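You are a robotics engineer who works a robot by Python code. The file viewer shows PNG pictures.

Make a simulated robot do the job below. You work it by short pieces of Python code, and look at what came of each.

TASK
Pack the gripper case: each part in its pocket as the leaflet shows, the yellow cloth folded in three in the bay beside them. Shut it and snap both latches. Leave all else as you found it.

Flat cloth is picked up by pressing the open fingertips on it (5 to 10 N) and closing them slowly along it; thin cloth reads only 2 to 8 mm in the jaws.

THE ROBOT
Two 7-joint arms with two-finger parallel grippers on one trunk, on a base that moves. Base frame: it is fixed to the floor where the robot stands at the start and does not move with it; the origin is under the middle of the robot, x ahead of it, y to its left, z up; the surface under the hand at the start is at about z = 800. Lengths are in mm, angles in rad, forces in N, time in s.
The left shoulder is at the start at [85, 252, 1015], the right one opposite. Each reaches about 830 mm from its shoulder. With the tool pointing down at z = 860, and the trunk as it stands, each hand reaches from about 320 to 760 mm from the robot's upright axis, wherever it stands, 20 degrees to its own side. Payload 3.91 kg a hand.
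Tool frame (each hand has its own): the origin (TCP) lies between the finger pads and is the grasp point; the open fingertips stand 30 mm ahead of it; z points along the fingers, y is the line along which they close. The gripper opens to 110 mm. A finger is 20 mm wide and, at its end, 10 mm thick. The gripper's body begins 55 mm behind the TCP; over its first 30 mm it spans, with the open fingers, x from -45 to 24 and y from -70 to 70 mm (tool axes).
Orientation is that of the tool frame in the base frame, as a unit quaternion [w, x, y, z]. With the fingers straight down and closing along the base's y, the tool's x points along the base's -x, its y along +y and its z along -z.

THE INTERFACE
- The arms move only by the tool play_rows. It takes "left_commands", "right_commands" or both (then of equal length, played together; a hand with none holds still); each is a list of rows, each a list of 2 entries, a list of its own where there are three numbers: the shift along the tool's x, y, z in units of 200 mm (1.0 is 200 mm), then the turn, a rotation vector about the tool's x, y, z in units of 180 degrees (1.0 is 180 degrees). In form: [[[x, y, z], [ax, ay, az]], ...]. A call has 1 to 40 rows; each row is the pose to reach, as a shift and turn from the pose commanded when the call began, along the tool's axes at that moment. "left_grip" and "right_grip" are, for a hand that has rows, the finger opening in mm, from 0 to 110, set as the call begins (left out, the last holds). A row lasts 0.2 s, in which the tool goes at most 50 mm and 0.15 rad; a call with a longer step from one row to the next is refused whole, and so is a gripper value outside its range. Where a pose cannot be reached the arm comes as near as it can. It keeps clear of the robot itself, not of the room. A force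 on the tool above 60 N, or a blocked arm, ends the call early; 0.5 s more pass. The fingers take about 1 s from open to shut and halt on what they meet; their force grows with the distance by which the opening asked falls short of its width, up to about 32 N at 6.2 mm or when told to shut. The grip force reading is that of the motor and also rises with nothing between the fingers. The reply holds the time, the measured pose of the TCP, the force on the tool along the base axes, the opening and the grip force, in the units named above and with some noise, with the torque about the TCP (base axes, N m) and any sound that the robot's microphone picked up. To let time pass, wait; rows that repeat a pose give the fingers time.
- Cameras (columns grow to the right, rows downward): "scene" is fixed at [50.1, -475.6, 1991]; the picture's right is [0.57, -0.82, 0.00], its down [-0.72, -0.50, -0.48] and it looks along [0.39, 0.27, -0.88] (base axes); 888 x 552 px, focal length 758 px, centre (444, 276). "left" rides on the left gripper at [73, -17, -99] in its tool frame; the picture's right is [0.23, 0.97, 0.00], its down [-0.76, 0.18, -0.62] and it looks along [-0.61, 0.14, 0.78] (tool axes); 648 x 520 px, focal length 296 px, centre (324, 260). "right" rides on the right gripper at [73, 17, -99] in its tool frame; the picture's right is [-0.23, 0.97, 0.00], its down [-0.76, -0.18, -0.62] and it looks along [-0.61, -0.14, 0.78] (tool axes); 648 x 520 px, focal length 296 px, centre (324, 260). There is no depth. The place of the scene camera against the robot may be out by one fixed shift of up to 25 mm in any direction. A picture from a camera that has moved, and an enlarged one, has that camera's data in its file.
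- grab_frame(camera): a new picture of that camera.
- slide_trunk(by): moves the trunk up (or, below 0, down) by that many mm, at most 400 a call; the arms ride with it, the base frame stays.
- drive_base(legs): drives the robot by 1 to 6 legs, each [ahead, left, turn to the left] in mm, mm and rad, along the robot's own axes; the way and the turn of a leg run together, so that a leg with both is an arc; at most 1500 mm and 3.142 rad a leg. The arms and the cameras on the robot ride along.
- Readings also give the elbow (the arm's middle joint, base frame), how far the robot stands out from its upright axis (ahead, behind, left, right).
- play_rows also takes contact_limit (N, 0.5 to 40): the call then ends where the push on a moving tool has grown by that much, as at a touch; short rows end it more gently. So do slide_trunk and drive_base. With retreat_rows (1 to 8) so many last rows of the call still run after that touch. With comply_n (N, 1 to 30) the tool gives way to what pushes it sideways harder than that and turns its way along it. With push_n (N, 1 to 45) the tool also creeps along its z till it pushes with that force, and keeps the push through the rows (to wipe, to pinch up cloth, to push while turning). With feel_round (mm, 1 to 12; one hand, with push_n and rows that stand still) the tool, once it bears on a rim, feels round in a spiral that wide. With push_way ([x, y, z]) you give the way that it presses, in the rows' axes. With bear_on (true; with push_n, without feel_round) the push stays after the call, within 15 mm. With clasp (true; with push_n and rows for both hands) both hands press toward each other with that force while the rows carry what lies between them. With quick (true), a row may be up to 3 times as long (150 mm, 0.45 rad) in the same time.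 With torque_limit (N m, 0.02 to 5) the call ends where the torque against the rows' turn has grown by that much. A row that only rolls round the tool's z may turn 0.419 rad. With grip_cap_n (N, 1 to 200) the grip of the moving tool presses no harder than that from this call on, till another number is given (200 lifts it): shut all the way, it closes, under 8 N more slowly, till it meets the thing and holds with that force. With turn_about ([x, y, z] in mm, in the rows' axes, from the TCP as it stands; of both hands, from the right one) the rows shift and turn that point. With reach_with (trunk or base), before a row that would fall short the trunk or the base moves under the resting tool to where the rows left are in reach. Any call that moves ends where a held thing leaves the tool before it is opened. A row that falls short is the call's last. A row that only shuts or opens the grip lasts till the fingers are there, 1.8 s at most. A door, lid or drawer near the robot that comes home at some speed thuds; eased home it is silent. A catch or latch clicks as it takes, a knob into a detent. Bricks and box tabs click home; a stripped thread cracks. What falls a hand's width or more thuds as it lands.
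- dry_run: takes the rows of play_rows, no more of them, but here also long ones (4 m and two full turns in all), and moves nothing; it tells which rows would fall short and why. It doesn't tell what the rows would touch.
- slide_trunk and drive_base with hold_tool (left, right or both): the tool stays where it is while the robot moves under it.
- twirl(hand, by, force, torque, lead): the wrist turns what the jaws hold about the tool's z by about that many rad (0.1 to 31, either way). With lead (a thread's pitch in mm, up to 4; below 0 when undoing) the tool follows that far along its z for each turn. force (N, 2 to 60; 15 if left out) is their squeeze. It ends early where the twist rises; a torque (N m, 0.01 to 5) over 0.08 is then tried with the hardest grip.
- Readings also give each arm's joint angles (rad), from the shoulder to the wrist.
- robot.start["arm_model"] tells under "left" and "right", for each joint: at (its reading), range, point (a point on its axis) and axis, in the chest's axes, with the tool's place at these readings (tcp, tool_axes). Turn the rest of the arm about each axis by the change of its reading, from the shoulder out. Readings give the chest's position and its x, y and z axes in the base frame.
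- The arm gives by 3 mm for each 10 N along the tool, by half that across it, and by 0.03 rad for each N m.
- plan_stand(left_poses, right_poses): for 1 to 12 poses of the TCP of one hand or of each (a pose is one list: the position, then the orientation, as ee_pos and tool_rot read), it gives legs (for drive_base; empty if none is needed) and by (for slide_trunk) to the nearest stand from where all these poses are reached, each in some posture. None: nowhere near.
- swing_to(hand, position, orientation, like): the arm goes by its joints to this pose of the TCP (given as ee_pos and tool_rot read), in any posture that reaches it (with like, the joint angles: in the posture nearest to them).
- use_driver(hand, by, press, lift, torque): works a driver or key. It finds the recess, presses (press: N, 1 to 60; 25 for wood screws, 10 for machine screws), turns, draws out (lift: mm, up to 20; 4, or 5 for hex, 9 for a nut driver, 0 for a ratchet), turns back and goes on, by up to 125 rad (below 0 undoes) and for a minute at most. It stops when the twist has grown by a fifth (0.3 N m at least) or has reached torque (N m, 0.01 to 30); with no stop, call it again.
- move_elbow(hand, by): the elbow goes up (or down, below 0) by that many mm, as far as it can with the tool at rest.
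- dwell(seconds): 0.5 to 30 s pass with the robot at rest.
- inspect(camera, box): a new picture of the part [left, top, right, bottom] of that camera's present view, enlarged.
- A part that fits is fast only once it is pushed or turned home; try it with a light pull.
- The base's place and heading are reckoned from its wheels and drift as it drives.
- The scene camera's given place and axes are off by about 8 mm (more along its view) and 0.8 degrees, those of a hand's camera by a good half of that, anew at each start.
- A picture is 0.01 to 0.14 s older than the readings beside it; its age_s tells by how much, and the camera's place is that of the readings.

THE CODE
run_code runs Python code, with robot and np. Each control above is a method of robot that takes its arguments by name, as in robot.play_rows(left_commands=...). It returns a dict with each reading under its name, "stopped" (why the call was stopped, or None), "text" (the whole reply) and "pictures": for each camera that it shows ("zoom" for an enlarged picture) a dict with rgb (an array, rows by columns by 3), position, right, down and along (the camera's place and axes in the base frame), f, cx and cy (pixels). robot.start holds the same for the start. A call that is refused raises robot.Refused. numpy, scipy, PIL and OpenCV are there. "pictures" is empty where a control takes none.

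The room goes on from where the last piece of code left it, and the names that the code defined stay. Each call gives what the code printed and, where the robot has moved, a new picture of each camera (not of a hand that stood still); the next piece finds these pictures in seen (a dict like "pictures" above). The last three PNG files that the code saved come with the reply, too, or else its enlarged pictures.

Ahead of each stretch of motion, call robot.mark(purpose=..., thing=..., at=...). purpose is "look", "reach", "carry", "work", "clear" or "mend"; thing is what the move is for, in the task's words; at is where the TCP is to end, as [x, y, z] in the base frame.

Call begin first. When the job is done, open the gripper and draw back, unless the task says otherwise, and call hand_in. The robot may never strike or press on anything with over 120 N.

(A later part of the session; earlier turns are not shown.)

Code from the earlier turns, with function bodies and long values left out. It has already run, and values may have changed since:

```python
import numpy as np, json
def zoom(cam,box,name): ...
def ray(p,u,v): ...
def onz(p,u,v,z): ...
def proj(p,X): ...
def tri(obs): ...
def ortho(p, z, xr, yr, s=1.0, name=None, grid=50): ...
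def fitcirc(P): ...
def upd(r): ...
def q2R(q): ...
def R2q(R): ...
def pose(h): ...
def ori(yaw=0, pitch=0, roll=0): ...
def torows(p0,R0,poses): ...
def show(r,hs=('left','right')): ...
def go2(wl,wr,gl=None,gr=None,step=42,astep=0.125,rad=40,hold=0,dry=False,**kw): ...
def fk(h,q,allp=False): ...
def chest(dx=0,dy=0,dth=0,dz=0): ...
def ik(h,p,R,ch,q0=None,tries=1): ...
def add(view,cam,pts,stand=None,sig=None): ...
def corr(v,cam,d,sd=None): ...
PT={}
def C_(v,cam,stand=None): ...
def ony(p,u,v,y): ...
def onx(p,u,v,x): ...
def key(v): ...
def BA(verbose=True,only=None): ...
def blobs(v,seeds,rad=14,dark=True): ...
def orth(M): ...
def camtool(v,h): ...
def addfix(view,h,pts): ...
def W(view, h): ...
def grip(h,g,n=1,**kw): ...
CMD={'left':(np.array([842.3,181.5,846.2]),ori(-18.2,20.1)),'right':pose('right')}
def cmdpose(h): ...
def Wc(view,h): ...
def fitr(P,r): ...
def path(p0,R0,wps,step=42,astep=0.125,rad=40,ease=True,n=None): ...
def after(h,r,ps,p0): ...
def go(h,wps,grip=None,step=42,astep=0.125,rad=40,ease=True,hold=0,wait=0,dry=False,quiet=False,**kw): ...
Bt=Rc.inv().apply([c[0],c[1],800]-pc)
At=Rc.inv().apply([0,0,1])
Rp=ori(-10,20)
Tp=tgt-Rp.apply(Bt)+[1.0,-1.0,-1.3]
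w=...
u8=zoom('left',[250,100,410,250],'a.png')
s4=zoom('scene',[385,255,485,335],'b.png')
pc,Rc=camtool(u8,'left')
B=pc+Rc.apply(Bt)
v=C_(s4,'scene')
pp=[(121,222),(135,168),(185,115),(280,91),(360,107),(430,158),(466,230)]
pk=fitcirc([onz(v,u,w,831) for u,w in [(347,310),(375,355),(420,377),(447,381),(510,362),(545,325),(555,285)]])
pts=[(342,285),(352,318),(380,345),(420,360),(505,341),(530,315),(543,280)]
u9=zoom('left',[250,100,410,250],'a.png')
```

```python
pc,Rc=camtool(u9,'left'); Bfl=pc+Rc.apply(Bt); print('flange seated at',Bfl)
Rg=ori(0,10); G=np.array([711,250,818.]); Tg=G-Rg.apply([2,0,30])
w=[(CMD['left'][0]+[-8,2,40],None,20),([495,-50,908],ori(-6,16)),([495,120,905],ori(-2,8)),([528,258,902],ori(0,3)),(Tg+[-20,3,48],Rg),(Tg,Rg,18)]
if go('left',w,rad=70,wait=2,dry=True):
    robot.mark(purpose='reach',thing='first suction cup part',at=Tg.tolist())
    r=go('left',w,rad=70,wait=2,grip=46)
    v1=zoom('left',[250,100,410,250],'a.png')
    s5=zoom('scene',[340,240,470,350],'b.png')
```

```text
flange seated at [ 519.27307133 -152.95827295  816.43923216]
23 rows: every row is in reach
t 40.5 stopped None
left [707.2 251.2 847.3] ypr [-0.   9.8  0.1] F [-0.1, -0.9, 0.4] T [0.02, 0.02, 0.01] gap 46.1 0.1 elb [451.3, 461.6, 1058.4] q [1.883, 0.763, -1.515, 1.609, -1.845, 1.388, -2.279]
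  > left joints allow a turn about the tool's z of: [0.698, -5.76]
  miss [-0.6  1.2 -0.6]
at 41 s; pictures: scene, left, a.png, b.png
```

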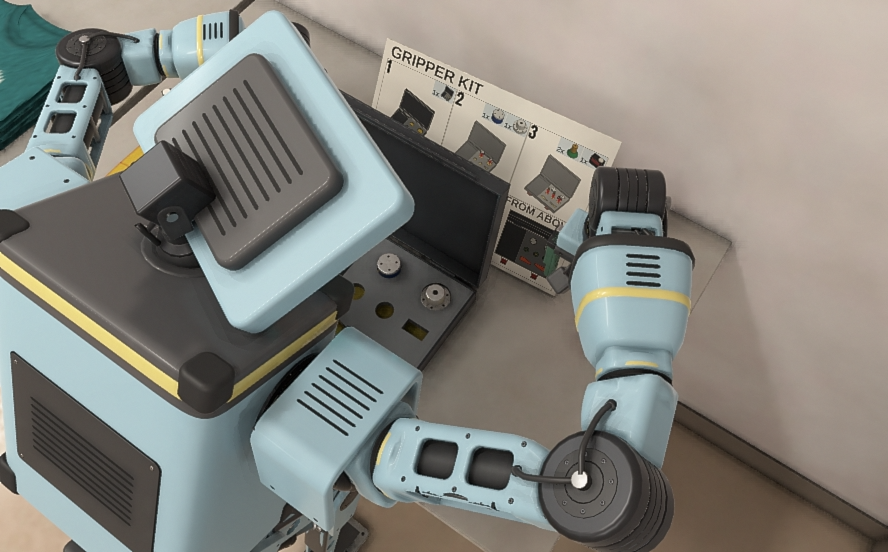

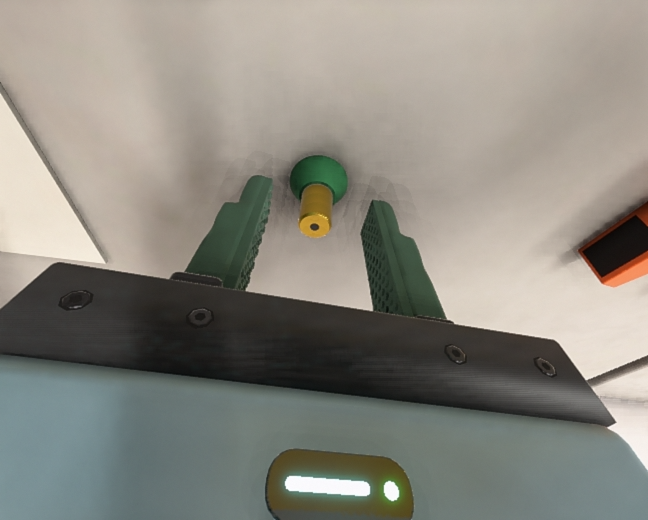

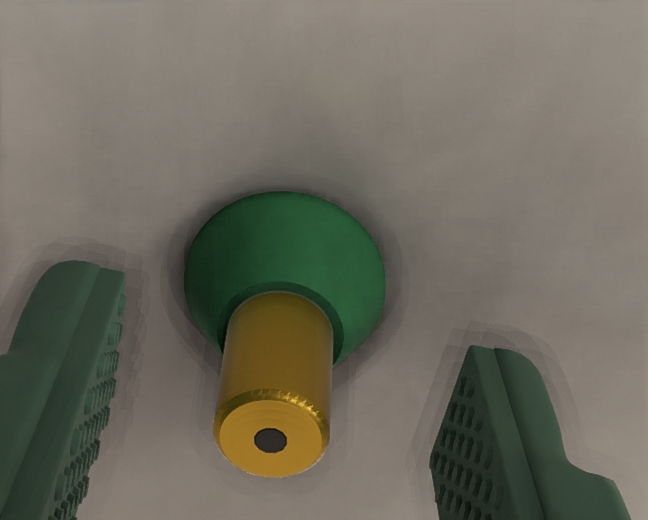

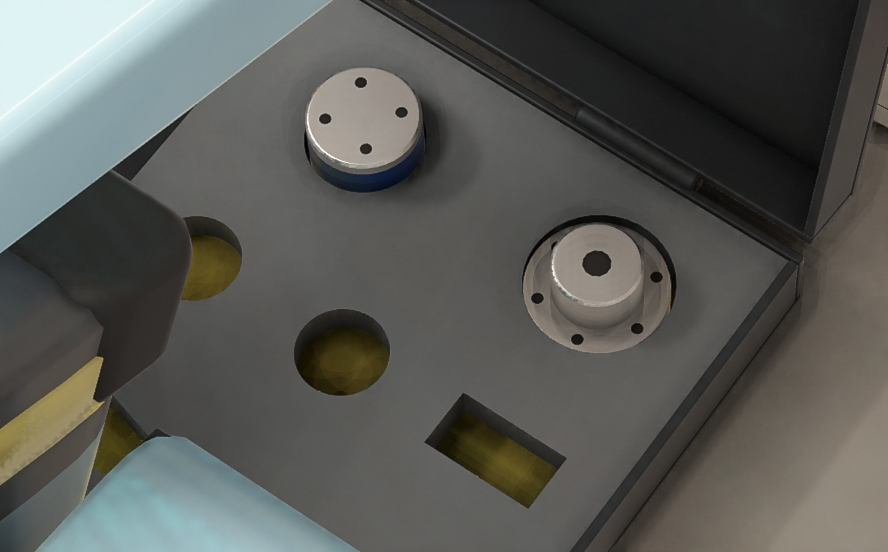

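```python
v=Wc(v1,'left'); pc,Rc=camtool(v1,'left'); print(pc)
pts=[(184,282),(198,232),(240,199),(285,191),(340,207),(376,250),(385,292),(366,338),(200,330)]
c=fitcirc([onz(v,u,w,800.5) for u,w in pts]); print(c,[np.round(onz(v,270,440,z),1) for z in (830,832,834,836)])
d=Rc.inv().apply([c[0],c[1],818]-pc); print(d)
sh=Rc.apply([0,d[1],0]); sh[2]=0
r=go('left',[(CMD['left'][0]+sh,None)],grip=0,step=3,hold=2,grip_cap_n=20)
v2=zoom('left',[250,100,410,250],'a.png')
```

```text
[706.37320879 252.18409491 848.00284774]
[709.8 250.3  15.2   0.2] [array([713.7, 250.5, 830. ]), array([712. , 250.3, 832. ]), array([710.2, 250.1, 834. ]), array([708.4, 249.8, 836. ])]
[ 1.75272781 -1.91241253 30.14521865]
t 43.3 stopped None
left [707.4 249.5 848. ] ypr [-0.1  9.9  0.2] F [0.9, 2.2, 2.1] T [0.1, -0.03, -0.02] gap 13.6 19.0 elb [452.3, 461.7, 1060.5] q [1.885, 0.761, -1.515, 1.614, -1.847, 1.391, -2.272]
  > left joints allow a turn about the tool's z of: [0.698, -5.76]
  miss [-0.4  1.4  0.1]
at 43 s; pictures: scene, left, a.png
```

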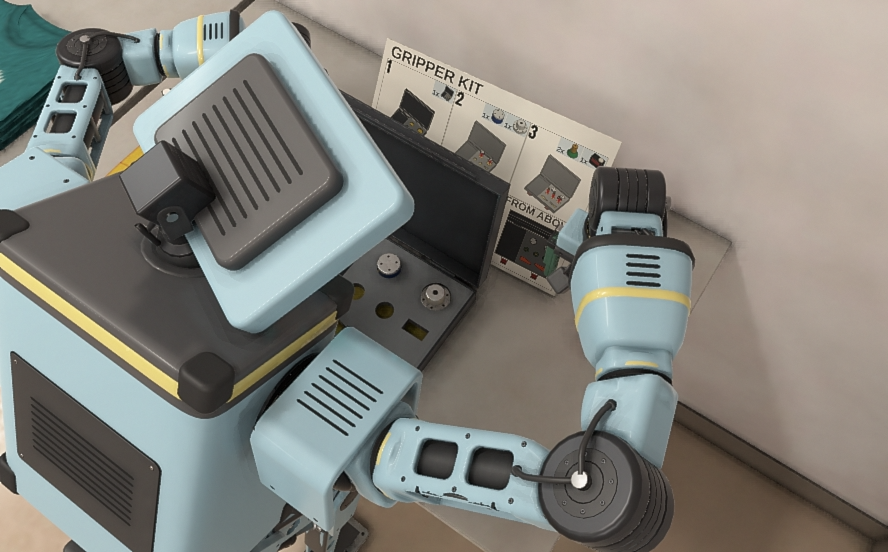

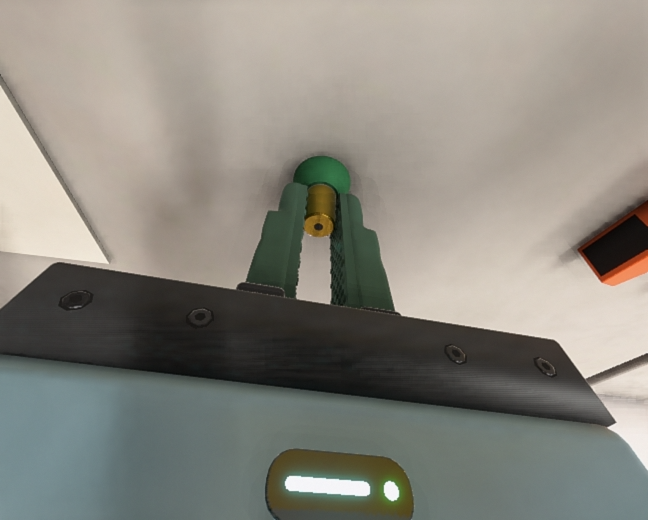

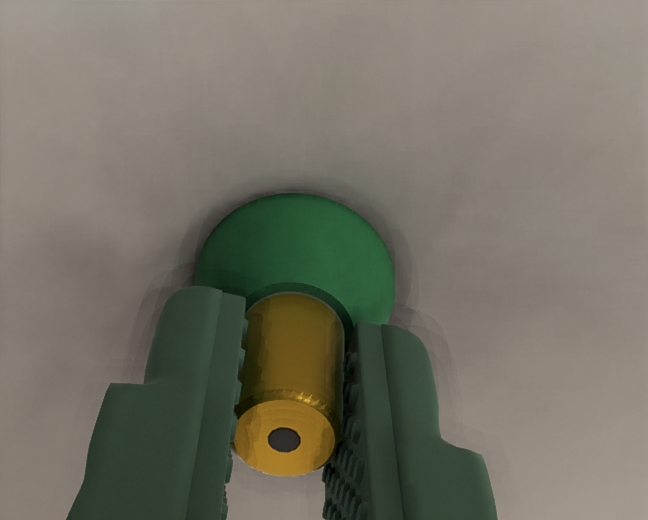

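```python
v=Wc(v2,'left'); pc,Rc=camtool(v2,'left')
cuppts=[(196,278),(210,234),(251,201),(296,193),(350,208),(386,251),(396,295)]
c=fitcirc([onz(v,u,w,800.5) for u,w in cuppts]); print(c,onz(v,284,440,834))
Bt=Rc.inv().apply([c[0],c[1],800]-pc); At=Rc.inv().apply([0,0,1]); print(Bt,At)
Rp=ori(-10,10); tgt=np.array([449.5,-97.8,836.5]); Tp=tgt-Rp.apply(Bt)+[0.8,-0.6,-0.8]; print(Tp)
w=[(CMD['left'][0]+[-12,2,45],None,25),([528,258,905],ori(0,3)),([480,120,908],ori(-2,5)),(Tp+[3,12,24],Rp),(Tp,Rp,12)]
if go('left',w,rad=70,dry=True):
    robot.mark(purpose='carry',thing='first suction cup part',at=(Tp-[0,0,19]).tolist())
    r=go('left',w,rad=70,hold=1)
    v3=zoom('left',[250,100,410,250],'a.png')
    s6=zoom('scene',[340,270,440,350],'b.png')
```

```text
[708.6 250.1  14.8   0.2] [709.17229836 249.85222205 834.        ]
[ 5.35967476 -0.27400219 47.94321318] [-0.1710216   0.00403485 -0.98525902]
[447.34686845 -97.60105411 883.8455458 ]
19 rows: every row is in reach
t 47.4 stopped None
left [445.7 -96.7 883.7] ypr [-9.8  9.8  0. ] F [0.2, 0.6, -0.3] T [-0.02, -0.02, -0.03] gap 13.6 19.2 elb [520.0, 198.7, 1063.2] q [1.925, -0.072, -1.595, 1.944, -1.878, 1.656, -1.309]
  > left joints allow a turn about the tool's z of: [1.745, -4.363]
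  miss [-1.6  0.9 -0.1]
at 47 s; pictures: scene, left, a.png, b.png
```

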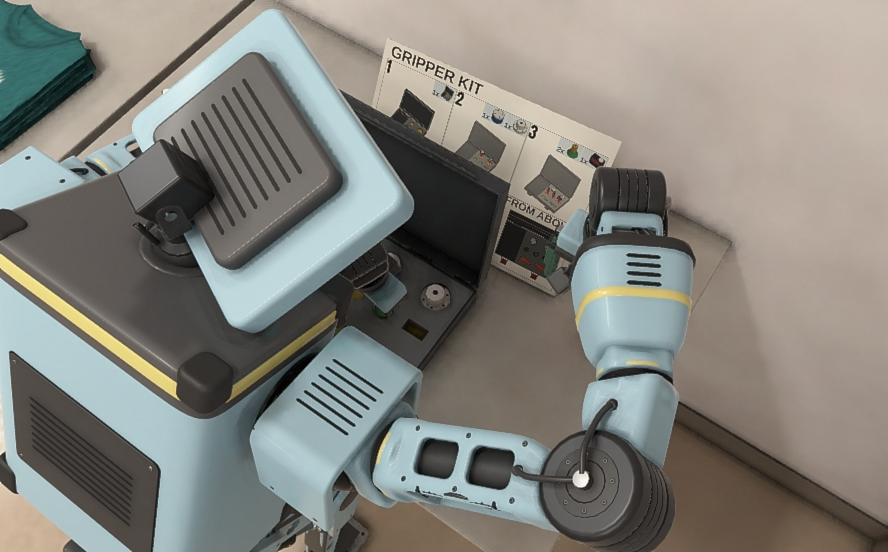

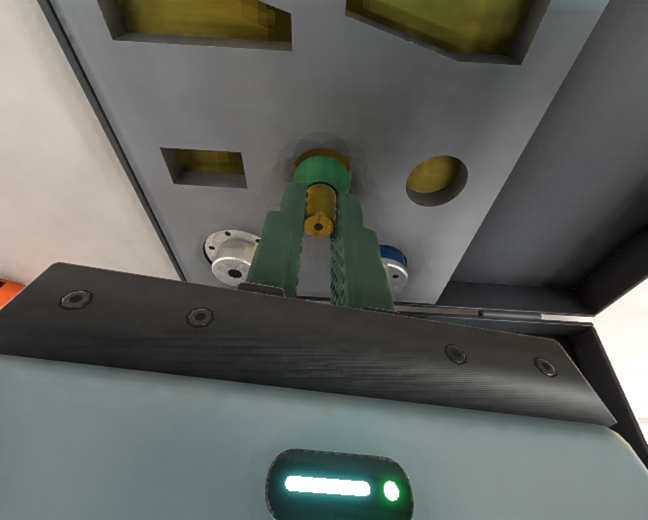

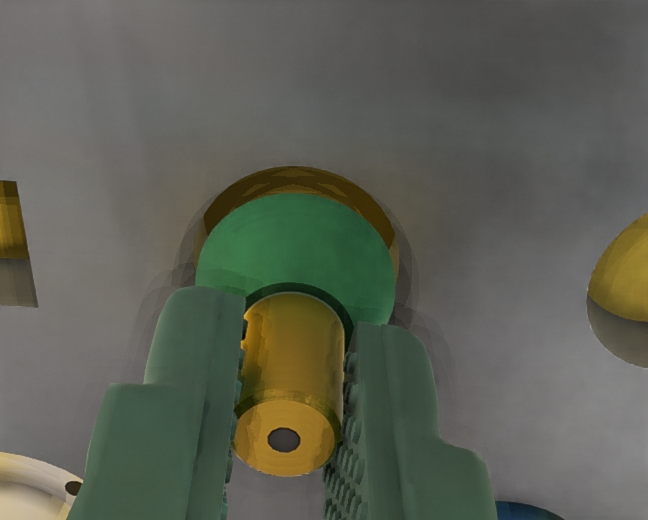

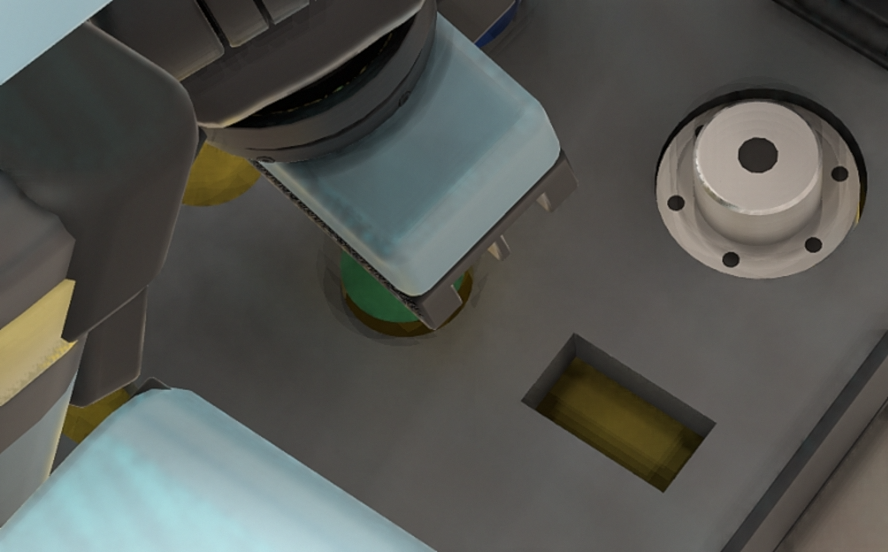

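```python
S5=dict(seen)
pc,Rc=camtool(v3,'left'); B=pc+Rc.apply(Bt); v=C_(s6,'scene'); print(pc,B,Rc.apply(At))
pp=[(194,255),(204,215),(240,180),(296,166),(350,180),(385,214),(399,265)]
pk=fitcirc([onz(v,u,w,831) for u,w in [(341,285),(355,315),(380,332),(406,337),(440,326),(462,307),(473,277)]]); print(pk)
pts=[(339,262),(344,288),(360,309),(385,321),(410,322),(464,278)]
for h in (4,6,8,10):
    sc_=pk[:2]-fitr([onz(v,u,w,831+h) for u,w in pts],15)
    a=fitcirc([onz(Wc(v3,'left'),u,w,B[2]-h) for u,w in pp])
    print(h,'scene',np.round(sc_,1),'hand',np.round(a[:2]-B[:2],1),a[2])
v4=zoom('left',[90,0,310,210],'a.png'); v5=zoom('left',[330,0,560,220],'b.png')
```

```text
[446.6898051  -96.01319512 883.40129665] [449.42185636 -96.77459838 835.24209149] [0.0027055  0.00384486 0.99998895]
[447.6 -96.6  16.    0.1]
4 scene [-0.2 -1.1] hand [-1.  -0.1] 15.4
6 scene [ 0.5 -0.4] hand [ 0.2 -0.1] 15.7
8 scene [1.2 0.3] hand [ 1.5 -0.1] 15.9
10 scene [1.9 0.9] hand [ 2.8 -0.1] 16.1
at 47 s; pictures: a.png, b.png
```

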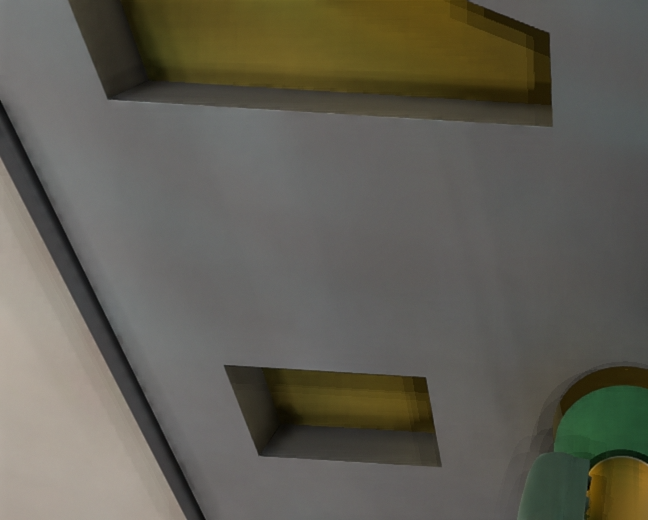

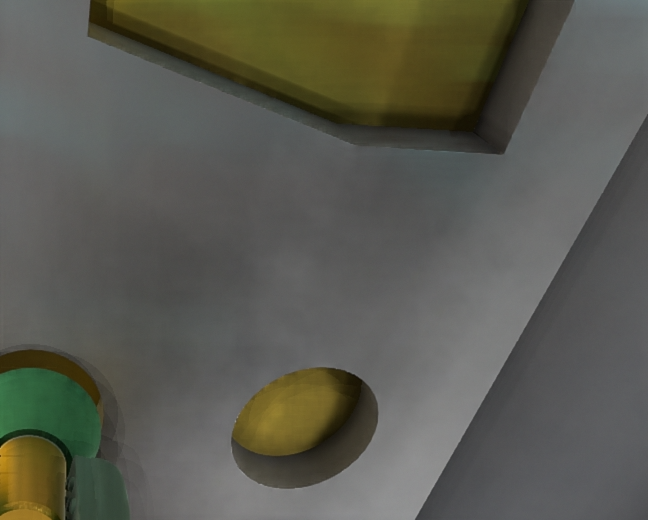

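```python
z=828.8
print('sens',[np.round(onz(Wc(v4,'left'),u,w,z),1) for u,w in [(224,365),(427,377),(441,467),(259,456)]])
print('fingR',[np.round(onz(Wc(v4,'left'),u,w,z),1) for u,w in [(108,99),(552,126),(550,33)]])
print('fingL',[np.round(onz(Wc(v5,'left'),u,w,z),1) for u,w in [(88,37),(357,145),(504,154)]])
print('cupL',fitcirc([onz(Wc(v5,'left'),u,w,z) for u,w in [(231,440),(255,392),(325,367),(378,413),(350,465),(288,489)]]))
r=go('left',[([447.0,-97.6,861],Rp)],step=3.5,rad=1,contact_limit=5)
v6=zoom('left',[250,100,410,250],'a.png')
```

```text
sens [array([ 439.3, -179. ,  828.8]), array([ 439.2, -137.9,  828.8]), array([ 460.8, -138.2,  828.8]), array([ 460.8, -179. ,  828.8])]
fingR [array([ 395.2, -181.2,  828.8]), array([ 394.9, -111.1,  828.8]), array([ 383.4, -111. ,  828.8])]
fingL [array([383. , -91.4, 828.8]), array([394.6, -45. , 828.8]), array([394.5, -20.1, 828.8])]
cupL [450.  -35.8  16.    0.1]
t 49.8 stopped stopped in row 9 (left hand): the force on the tool changed by as much as was asked; the commanded pose now lies on the row's line, as far along as the tool got
left [445.9 -98.1 863.7] ypr [-9.8  9.8  0. ] F [0.7, -0.7, 0.2] T [-0.03, -0.03, -0.03] gap 13.6 19.1 elb [519.9, 199.0, 1051.7] q [1.899, -0.07, -1.637, 1.932, -1.918, 1.627, -1.311]
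  > left joints allow a turn about the tool's z of: [1.745, -4.538]
  > stopped in row 9 (left hand): the force on the tool changed by as much as was asked; the commanded pose now lies on the row's line, as far along as the tool got
  miss [-1.1 -0.5  2.7]
at 50 s; pictures: scene, left, a.png
```

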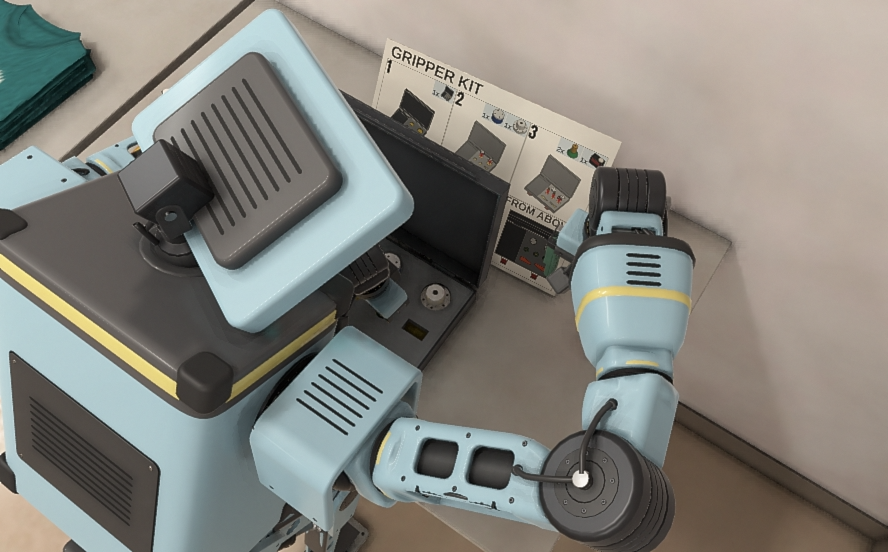

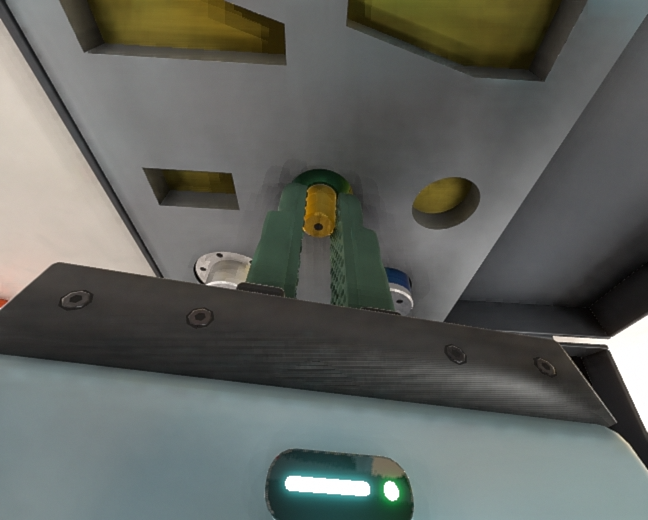

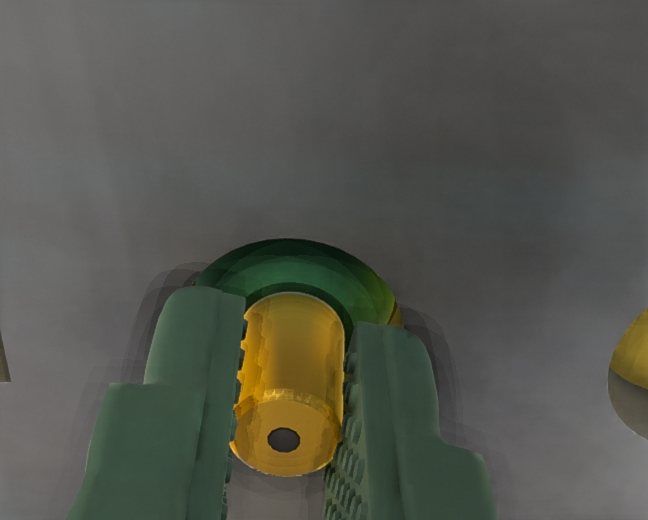

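```python
pc,Rc=camtool(v6,'left'); print('cup seated at',pc+Rc.apply(Bt))
Rg=ori(15,10); G=np.array([712.5,499.5,818.]); Tg=G-Rg.apply([2,0,30])
w=[(CMD['left'][0]+[0,2,42],None,20),([480,120,908],ori(-2,5)),([528,258,905],ori(3,3)),(Tg+[-20,-8,50],Rg),(Tg,Rg,18)]
if go('left',w,rad=70,wait=2,dry=True):
    robot.mark(purpose='reach',thing='second suction cup part',at=Tg.tolist())
    r=go('left',w,rad=70,wait=2,grip=40)
    v7=zoom('left',[250,100,410,250],'a.png')
    v8=zoom('left',[60,40,280,260],'b.png')
```

```text
cup seated at [449.89193973 -96.82947643 817.46244119]
25 rows: every row is in reach
t 55.4 stopped None
left [708.9 500.2 850.7] ypr [14.8  9.6 -0.1] F [0.9, -0.6, -0.8] T [0.0, -0.01, -0.04] gap 39.9 0.0 elb [371.8, 530.4, 1074.9] q [1.834, 1.073, -1.443, 1.304, -1.74, 1.312, -2.642]
  > left joints allow a turn about the tool's z of: [0.349, -5.585]
  miss [-0.5  1.5  2.8]
at 55 s; pictures: scene, left, a.png, b.png
```

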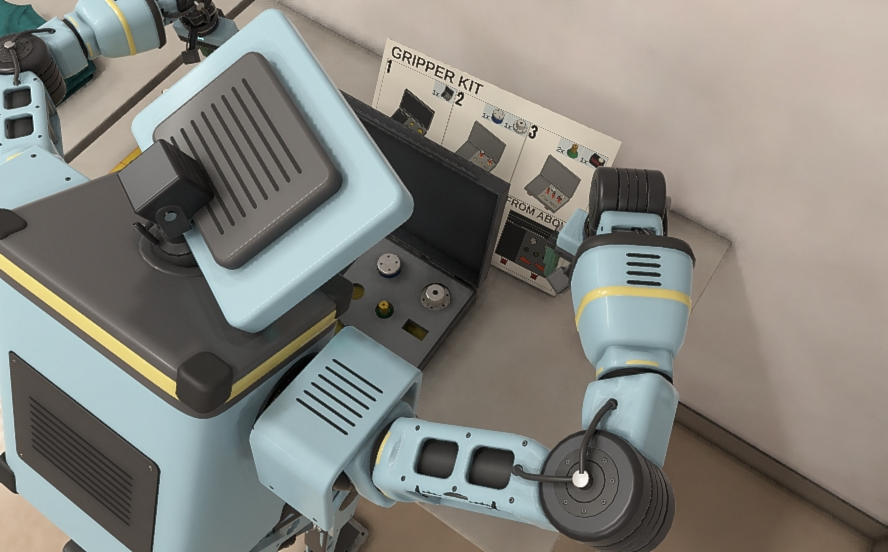

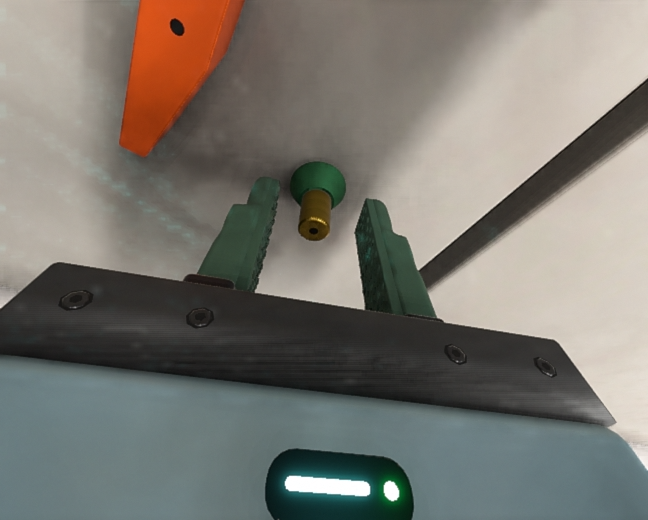

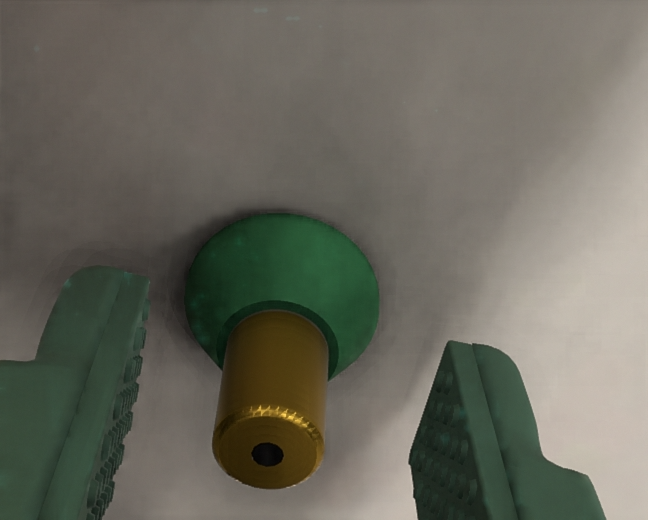

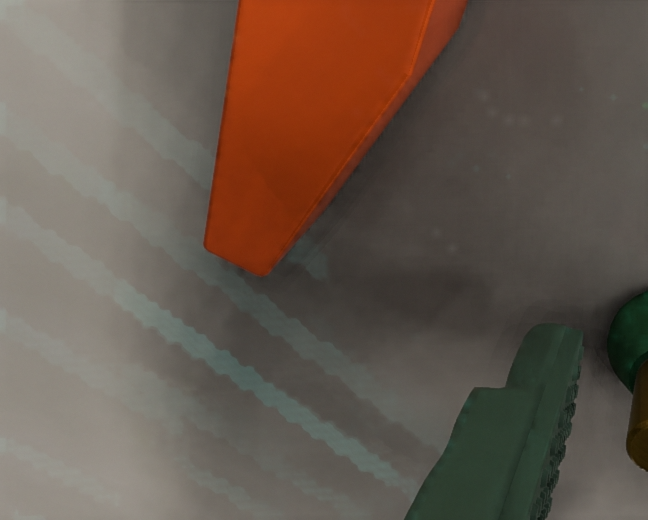

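```python
S6=dict(seen)
v=Wc(v7,'left'); pc,Rc=camtool(v7,'left'); print(pc)
pts=[(185,300),(198,254),(236,221),(282,213),(335,228),(370,268),(379,310),(358,356),(200,345)]
c=fitcirc([onz(v,u,w,800.5) for u,w in pts]); print(c,[np.round(onz(v,267,454.5,z),1) for z in (832,834,836)])
d=Rc.inv().apply([c[0],c[1],818]-pc); print(d)
sh=Rc.apply(d-[1.75,0,30.1]); sh[2]*=0.6; print(sh)
print('finger',[np.round(onz(Wc(v8,'left'),u,w,825.5),1) for u,w in [(205,247),(266,276),(238,0),(412,75)]],onz(Wc(S6['left'],'left'),177,27,825.5))
r=go('left',[(CMD['left'][0]+sh,None)],grip=0,step=3,hold=2,grip_cap_n=20)
v9=zoom('left',[250,100,410,250],'a.png')
```

```text
[709.1021177  500.20929475 850.631921  ]
[717.3 500.9  15.2   0.2] [array([719.6, 501.5, 832. ]), array([717.9, 500.8, 834. ]), array([716.2, 500.1, 836. ])]
[-2.49981597 -1.43128957 33.52949368]
[ 4.97328217 -0.16782808 -1.59979069]
finger [array([720.9, 416.8, 825.5]), array([721.7, 426.2, 825.5]), array([680.7, 420.8, 825.5]), array([678.8, 442.7, 825.5])] [671.08195455 432.32157458 825.5       ]
t 57.8 stopped None
left [713.4 499.6 849.7] ypr [14.8  9.5  0. ] F [-3.8, 0.6, 3.9] T [0.01, 0.1, -0.02] gap 13.7 18.2 elb [378.3, 528.5, 1072.0] q [1.836, 1.058, -1.442, 1.278, -1.738, 1.316, -2.653]
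  > left joints allow a turn about the tool's z of: [0.349, -5.585]
  miss [-0.9  1.1  3.4]
at 58 s; pictures: scene, left, a.png
```

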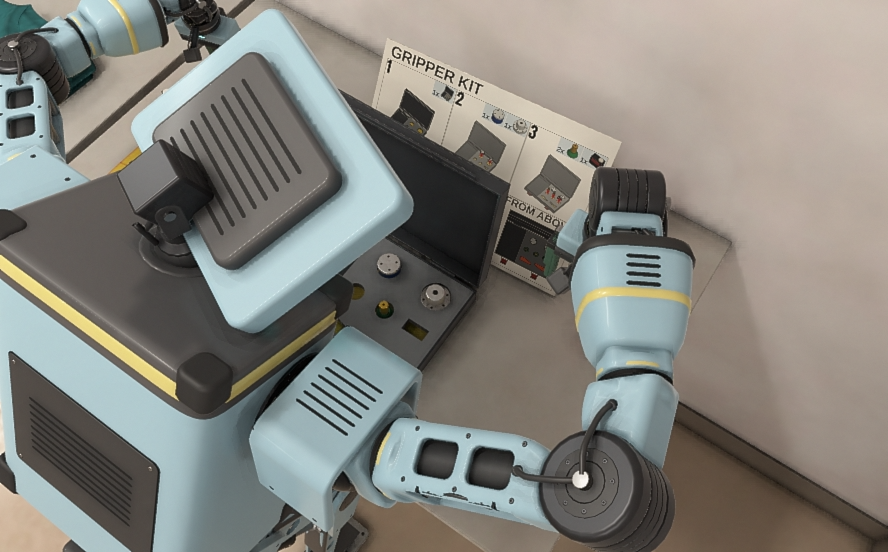

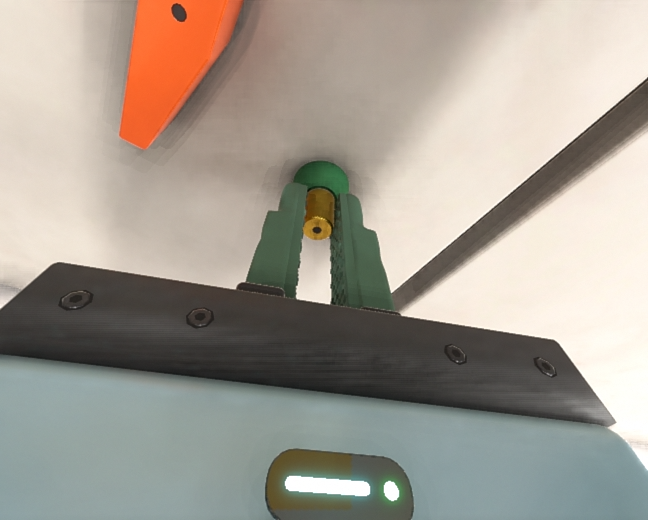

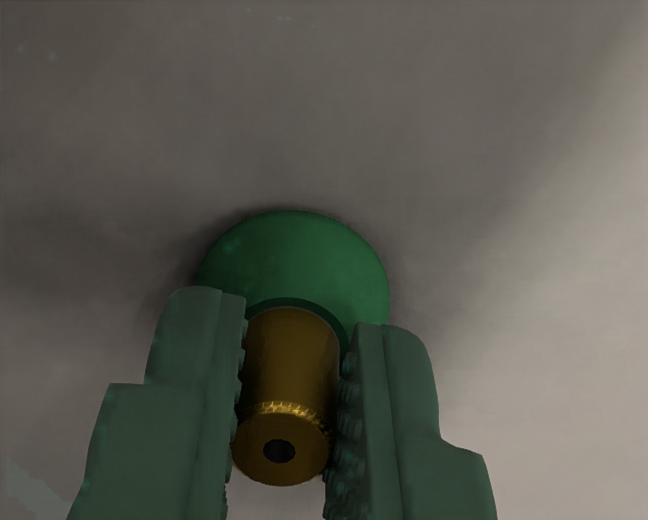

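```python
v=Wc(v9,'left'); pc,Rc=camtool(v9,'left')
cuppts=[(198,274),(215,242),(252,217),(293,210),(345,225),(379,264),(389,305)]
c=fitcirc([onz(v,u,w,800.5) for u,w in cuppts]); print(pc,c,onz(v,279,451,834))
Bt=Rc.inv().apply([c[0],c[1],800]-pc); At=Rc.inv().apply([0,0,1]); print(Bt,At)
Rp=ori(-10,9.7); tgt=np.array([450.0,-35.8,836.0]); Tp=tgt-Rp.apply(Bt)+[0.6,-1.0,-0.2]; print(Tp)
w=[(CMD['left'][0]+[-6,-2,48],None,25),([528,258,908],ori(3,3)),([480,120,910],ori(-2,5)),(Tp+[3,12,24],Rp),(Tp,Rp,12)]
ok=go('left',w,rad=70,dry=True)
```

```text
[711.57591871 499.22808617 849.51910774] [717.3 500.6  14.6   0.1] [718.11100258 500.51392656 834.        ]
[ 2.45397956 -0.18918752 49.80694207] [-0.16673069  0.00116403 -0.98600179]
[444.75055143 -35.57647835 885.30834508]
21 rows: every row is in reach
at 58 s; pictures: scene
```

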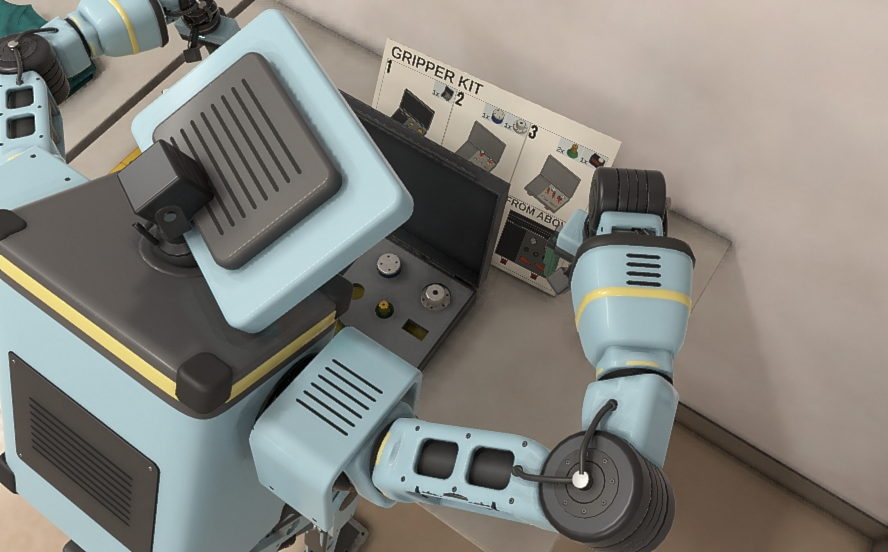

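```python
robot.mark(purpose='carry',thing='second suction cup part',at=(Tp-[0,0,19]).tolist())
r=go('left',w,rad=70,hold=1)
x1=zoom('left',[250,100,410,250],'a.png')
s7=zoom('scene',[320,255,420,335],'b.png')
```

```text
t 62.4 stopped None
left [444.7 -33.9 885.3] ypr [-10.    9.4  -0.1] F [-0.5, -0.9, -0.5] T [0.02, 0.02, -0.01] gap 13.7 18.3 elb [522.1, 258.7, 1056.6] q [1.92, 0.11, -1.583, 2.145, -1.876, 1.676, -1.297]
  > left joints allow a turn about the tool's z of: [1.745, -4.363]
  miss [-0.1  1.7 -0. ]
at 62 s; pictures: scene, left, a.png, b.png
```

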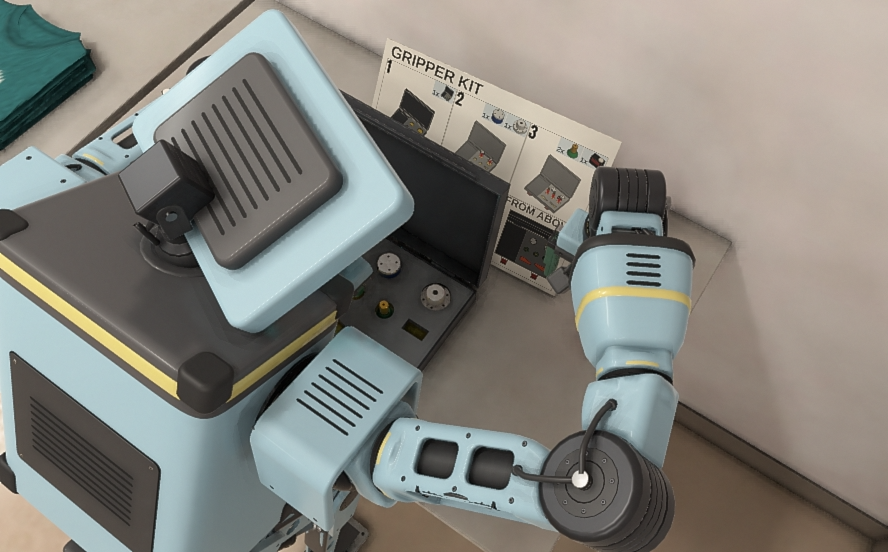

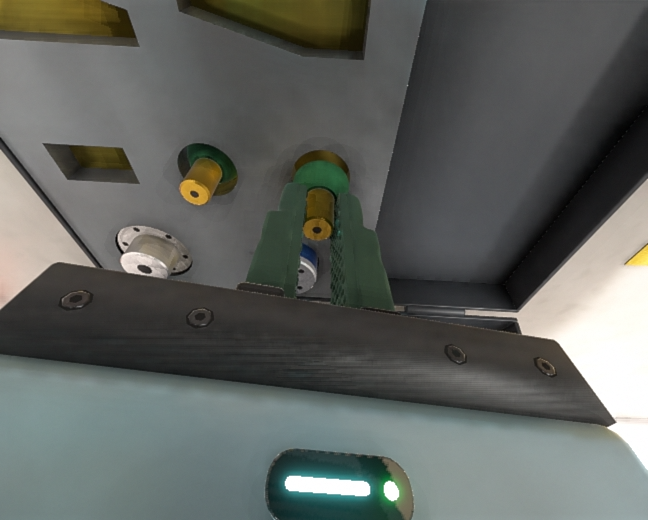

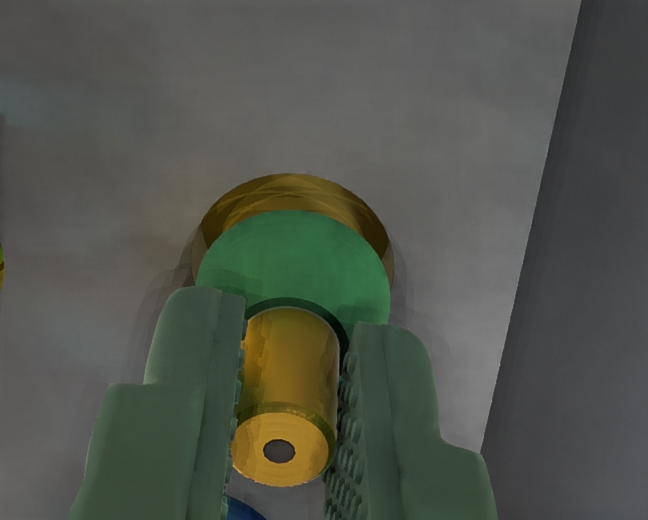

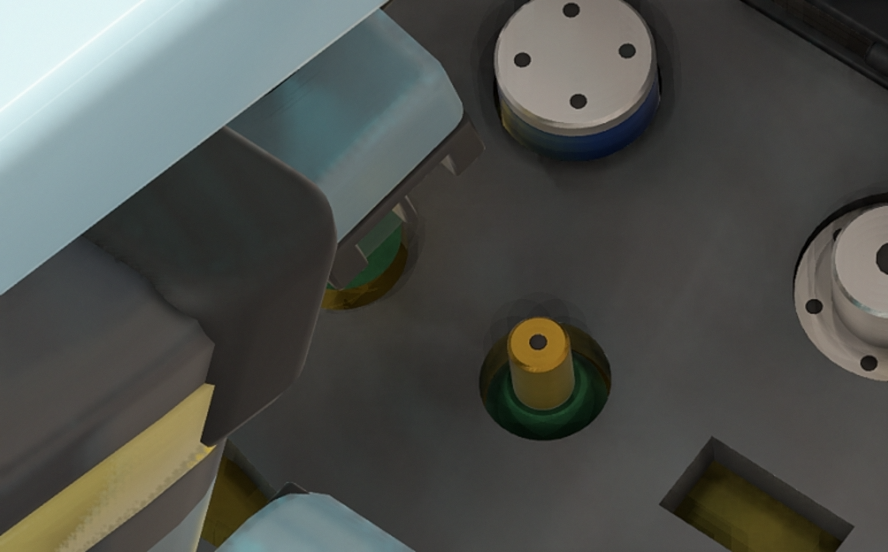

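```python
pc,Rc=camtool(x1,'left'); B=pc+Rc.apply(Bt); v=C_(s7,'scene'); print(pc,B,Rc.apply(At))
pp=[(191,262),(201,222),(236,187),(292,173),(346,187),(381,221),(395,272)]
pk=fitr([onz(v,u,w,831) for u,w in [(323,308),(342,310),(375,301),(398,281),(409,250)]],16); print(pk)
pts=[(340,291),(365,286),(385,273),(398,255),(402,235)]
for h in (4,6,8,10):
    sc_=pk[:2]-fitr([onz(v,u,w,831+h) for u,w in pts],15)
    a=fitcirc([onz(Wc(x1,'left'),u,w,B[2]-h) for u,w in pp])
    print(h,'scene',np.round(sc_,1),'hand',np.round(a[:2]-B[:2],1),a[2])
```

```text
[444.20649726 -33.44905387 886.79636709] [449.91145948 -34.57445413 837.26883771] [ 0.00137989 -0.00044197  0.99999895]
[447.6805031  -35.14912401]
4 scene [-1.5 -1.4] hand [-2.2 -0.1] 15.6
6 scene [-0.8 -0.6] hand [-1.  -0.1] 15.8
8 scene [-0.1  0.1] hand [ 0.3 -0.2] 16.0
10 scene [0.6 0.9] hand [ 1.6 -0.2] 16.3
at 62 s; pictures: none, as the robot has not moved
```

```python
r=go('left',[([444.7,-35.0,861.5],Rp)],step=3.5,rad=1,contact_limit=5)
x2=zoom('left',[250,100,410,250],'a.png')
pc,Rc=camtool(x2,'left'); print('cup seated at',pc+Rc.apply(Bt))
# sensor: study the two ways to hold it
cs=np.mean([PT[n] for n in('st1','st2','st3','st4')],0); d=(PT['st1']+PT['st2']-PT['st3']-PT['st4'])/2; print(cs,np.degrees(np.arctan2(d[1],d[0])),np.linalg.norm(d),np.linalg.norm(PT['st1']-PT['st2']))
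for yw in (57,147): print(yw,ik('left',[580,529,846],ori(yw,0),chest(),q0=[1.834, 1.073, -1.443, 1.304, -1.74, 1.312, -2.642+np.radians(yw-15)]))
for yw in (-90,0): print(yw,ik('left',[450,-158,865],ori(yw,0),chest(),q0=[1.927, -0.192, -1.669, 1.67, -2.066, 1.566, -1.3+np.radians(yw)]))
```

```text
t 64.7 stopped stopped in row 9 (left hand): the force on the tool changed by as much as was asked; the commanded pose now lies on the row's line, as far along as the tool got
left [444.1 -35.2 865.7] ypr [-10.    9.4  -0.1] F [-0.8, 0.6, 0.7] T [0.0, -0.01, 0.02] gap 13.7 18.3 elb [521.4, 257.5, 1049.6] q [1.89, 0.112, -1.627, 2.135, -1.925, 1.649, -1.3]
  > left joints allow a turn about the tool's z of: [1.745, -4.363]
  > stopped in row 9 (left hand): the force on the tool changed by as much as was asked; the commanded pose now lies on the row's line, as far along as the tool got
  miss [-0.6 -0.2  4.2]
cup seated at [449.39127195 -35.43975687 816.5547064 ]
[580.73240417 530.13144905 829.61817168] 57.42108140397285 38.479799161100644 19.039131428839273
57 {'err': 0.0, 'aerr': 0.0, 'q': array([ 1.83,  1.39, -1.51,  1.63, -1.63,  1.4 , -1.9 ]), 'elb': array([ 280.,  574., 1091.])}
147 {'err': 0.0, 'aerr': 0.0, 'q': array([ 1.83,  1.39, -1.5 ,  1.63, -1.63,  1.4 , -0.33]), 'elb': array([ 280.,  574., 1091.])}
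-90 {'err': 0.0, 'aerr': 0.0, 'q': array([ 2.03, -0.25, -1.7 ,  1.61, -1.62,  1.45, -2.85]), 'elb': array([ 508.,  143., 1093.])}
0 {'err': 0.0, 'aerr': 0.0, 'q': array([ 2.01, -0.24, -1.68,  1.61, -1.64,  1.48, -1.28]), 'elb': array([ 508.,  144., 1086.])}
at 65 s; pictures: scene, left, a.png
```

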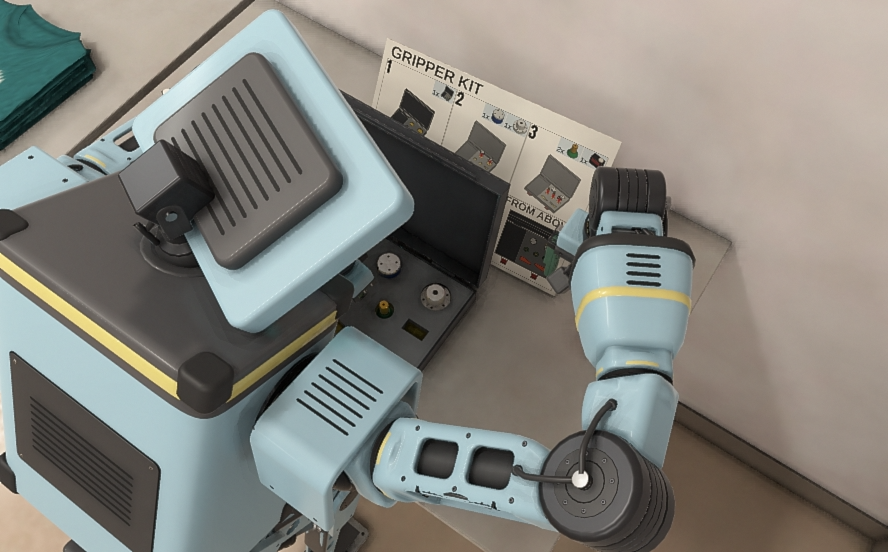

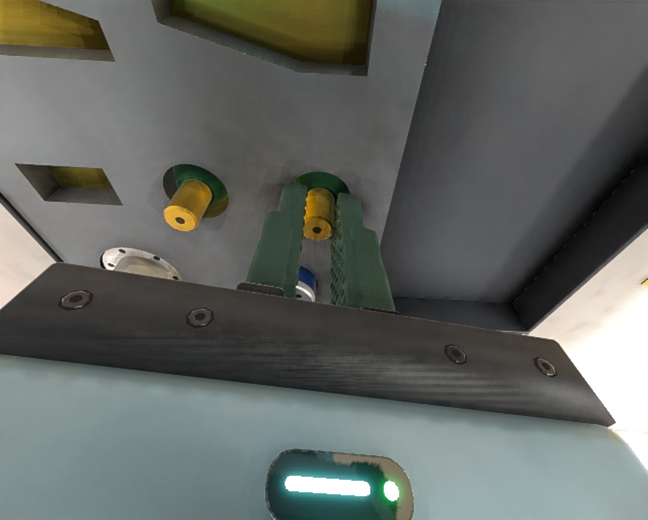

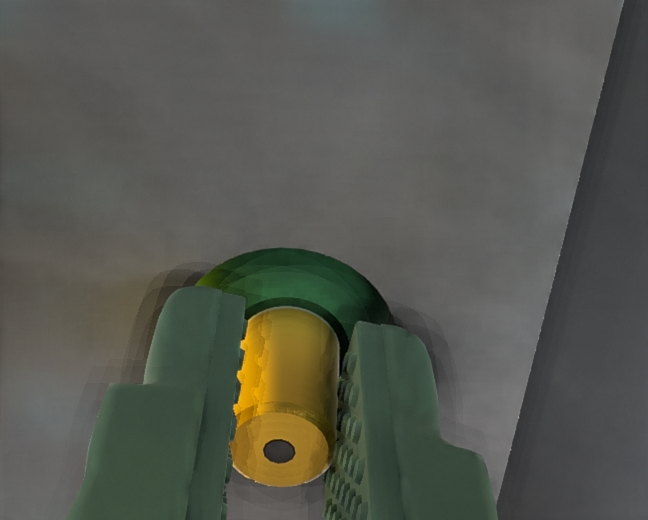

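```python
Rg=ori(57.4,0); Tg=np.array([581,528,846.])
w1_=[(CMD['left'][0]+[0,2,42],None,20),([490,120,908],ori(5,4)),([530,260,905],ori(25,0)),(Tg+[-3,-8,42],Rg)]
w2_=[(Tg,Rg),(Tg+[0,0,50],Rg),([510,260,905],ori(0,0)),([470,60,908],ori(-45,0)),([450,-158,900],ori(-90,0)),([450,-158,863],ori(-90,0))]
p0,R0=CMD['left']; ps=path(p0,R0,w1_+w2_,step=90,astep=0.25,rad=30)
print(len(ps),robot.dry_run(left_commands=torows(p0,R0,ps))['text'])
```

```text
23 every row is in reach
at 65 s; pictures: scene
```

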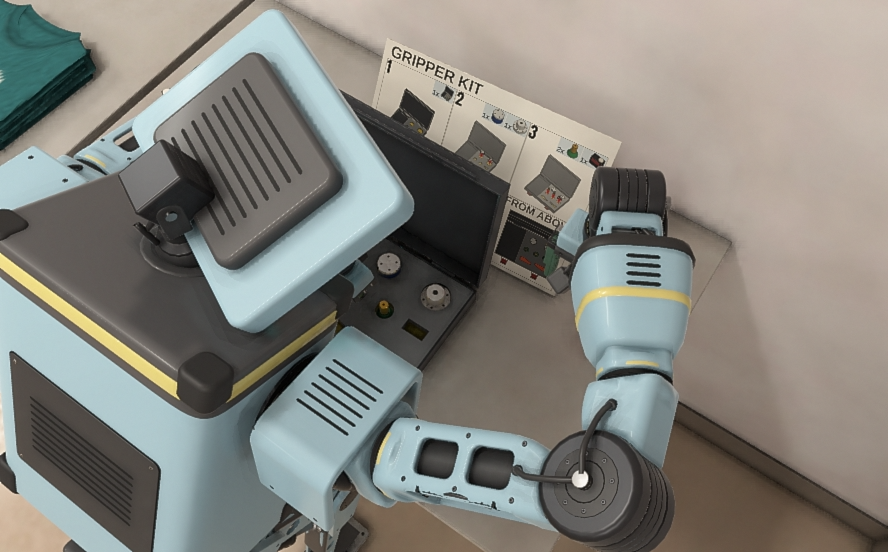

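```python
Tg=np.array([582,528,845.])
w=[(CMD['left'][0]+[0,2,42],None,20),([480,120,908],ori(-2,3)),([510,260,905],ori(12,0)),(Tg+[-3,-6,45],Rg),(Tg,Rg,18)]
if go('left',w,rad=60,wait=2,dry=True):
    robot.mark(purpose='reach',thing='black sensor part',at=Tg.tolist())
    r=go('left',w,rad=60,wait=2,grip=44)
    x3=zoom('left',[240,110,420,280],'a.png')
```

```text
23 rows: every row is in reach
t 70.2 stopped None
left [580.1 529.6 845.7] ypr [57.1  0.1  0.2] F [-0.4, -1.0, 0.3] T [0.03, -0.01, 0.01] gap 43.8 0.0 elb [283.7, 575.0, 1089.4] q [1.775, 1.386, -1.452, 1.634, -1.639, 1.403, -1.894]
  > left joints allow a turn about the tool's z of: [1.047, -4.887]
  miss [-1.9  1.6  0.7]
at 70 s; pictures: scene, left, a.png
```

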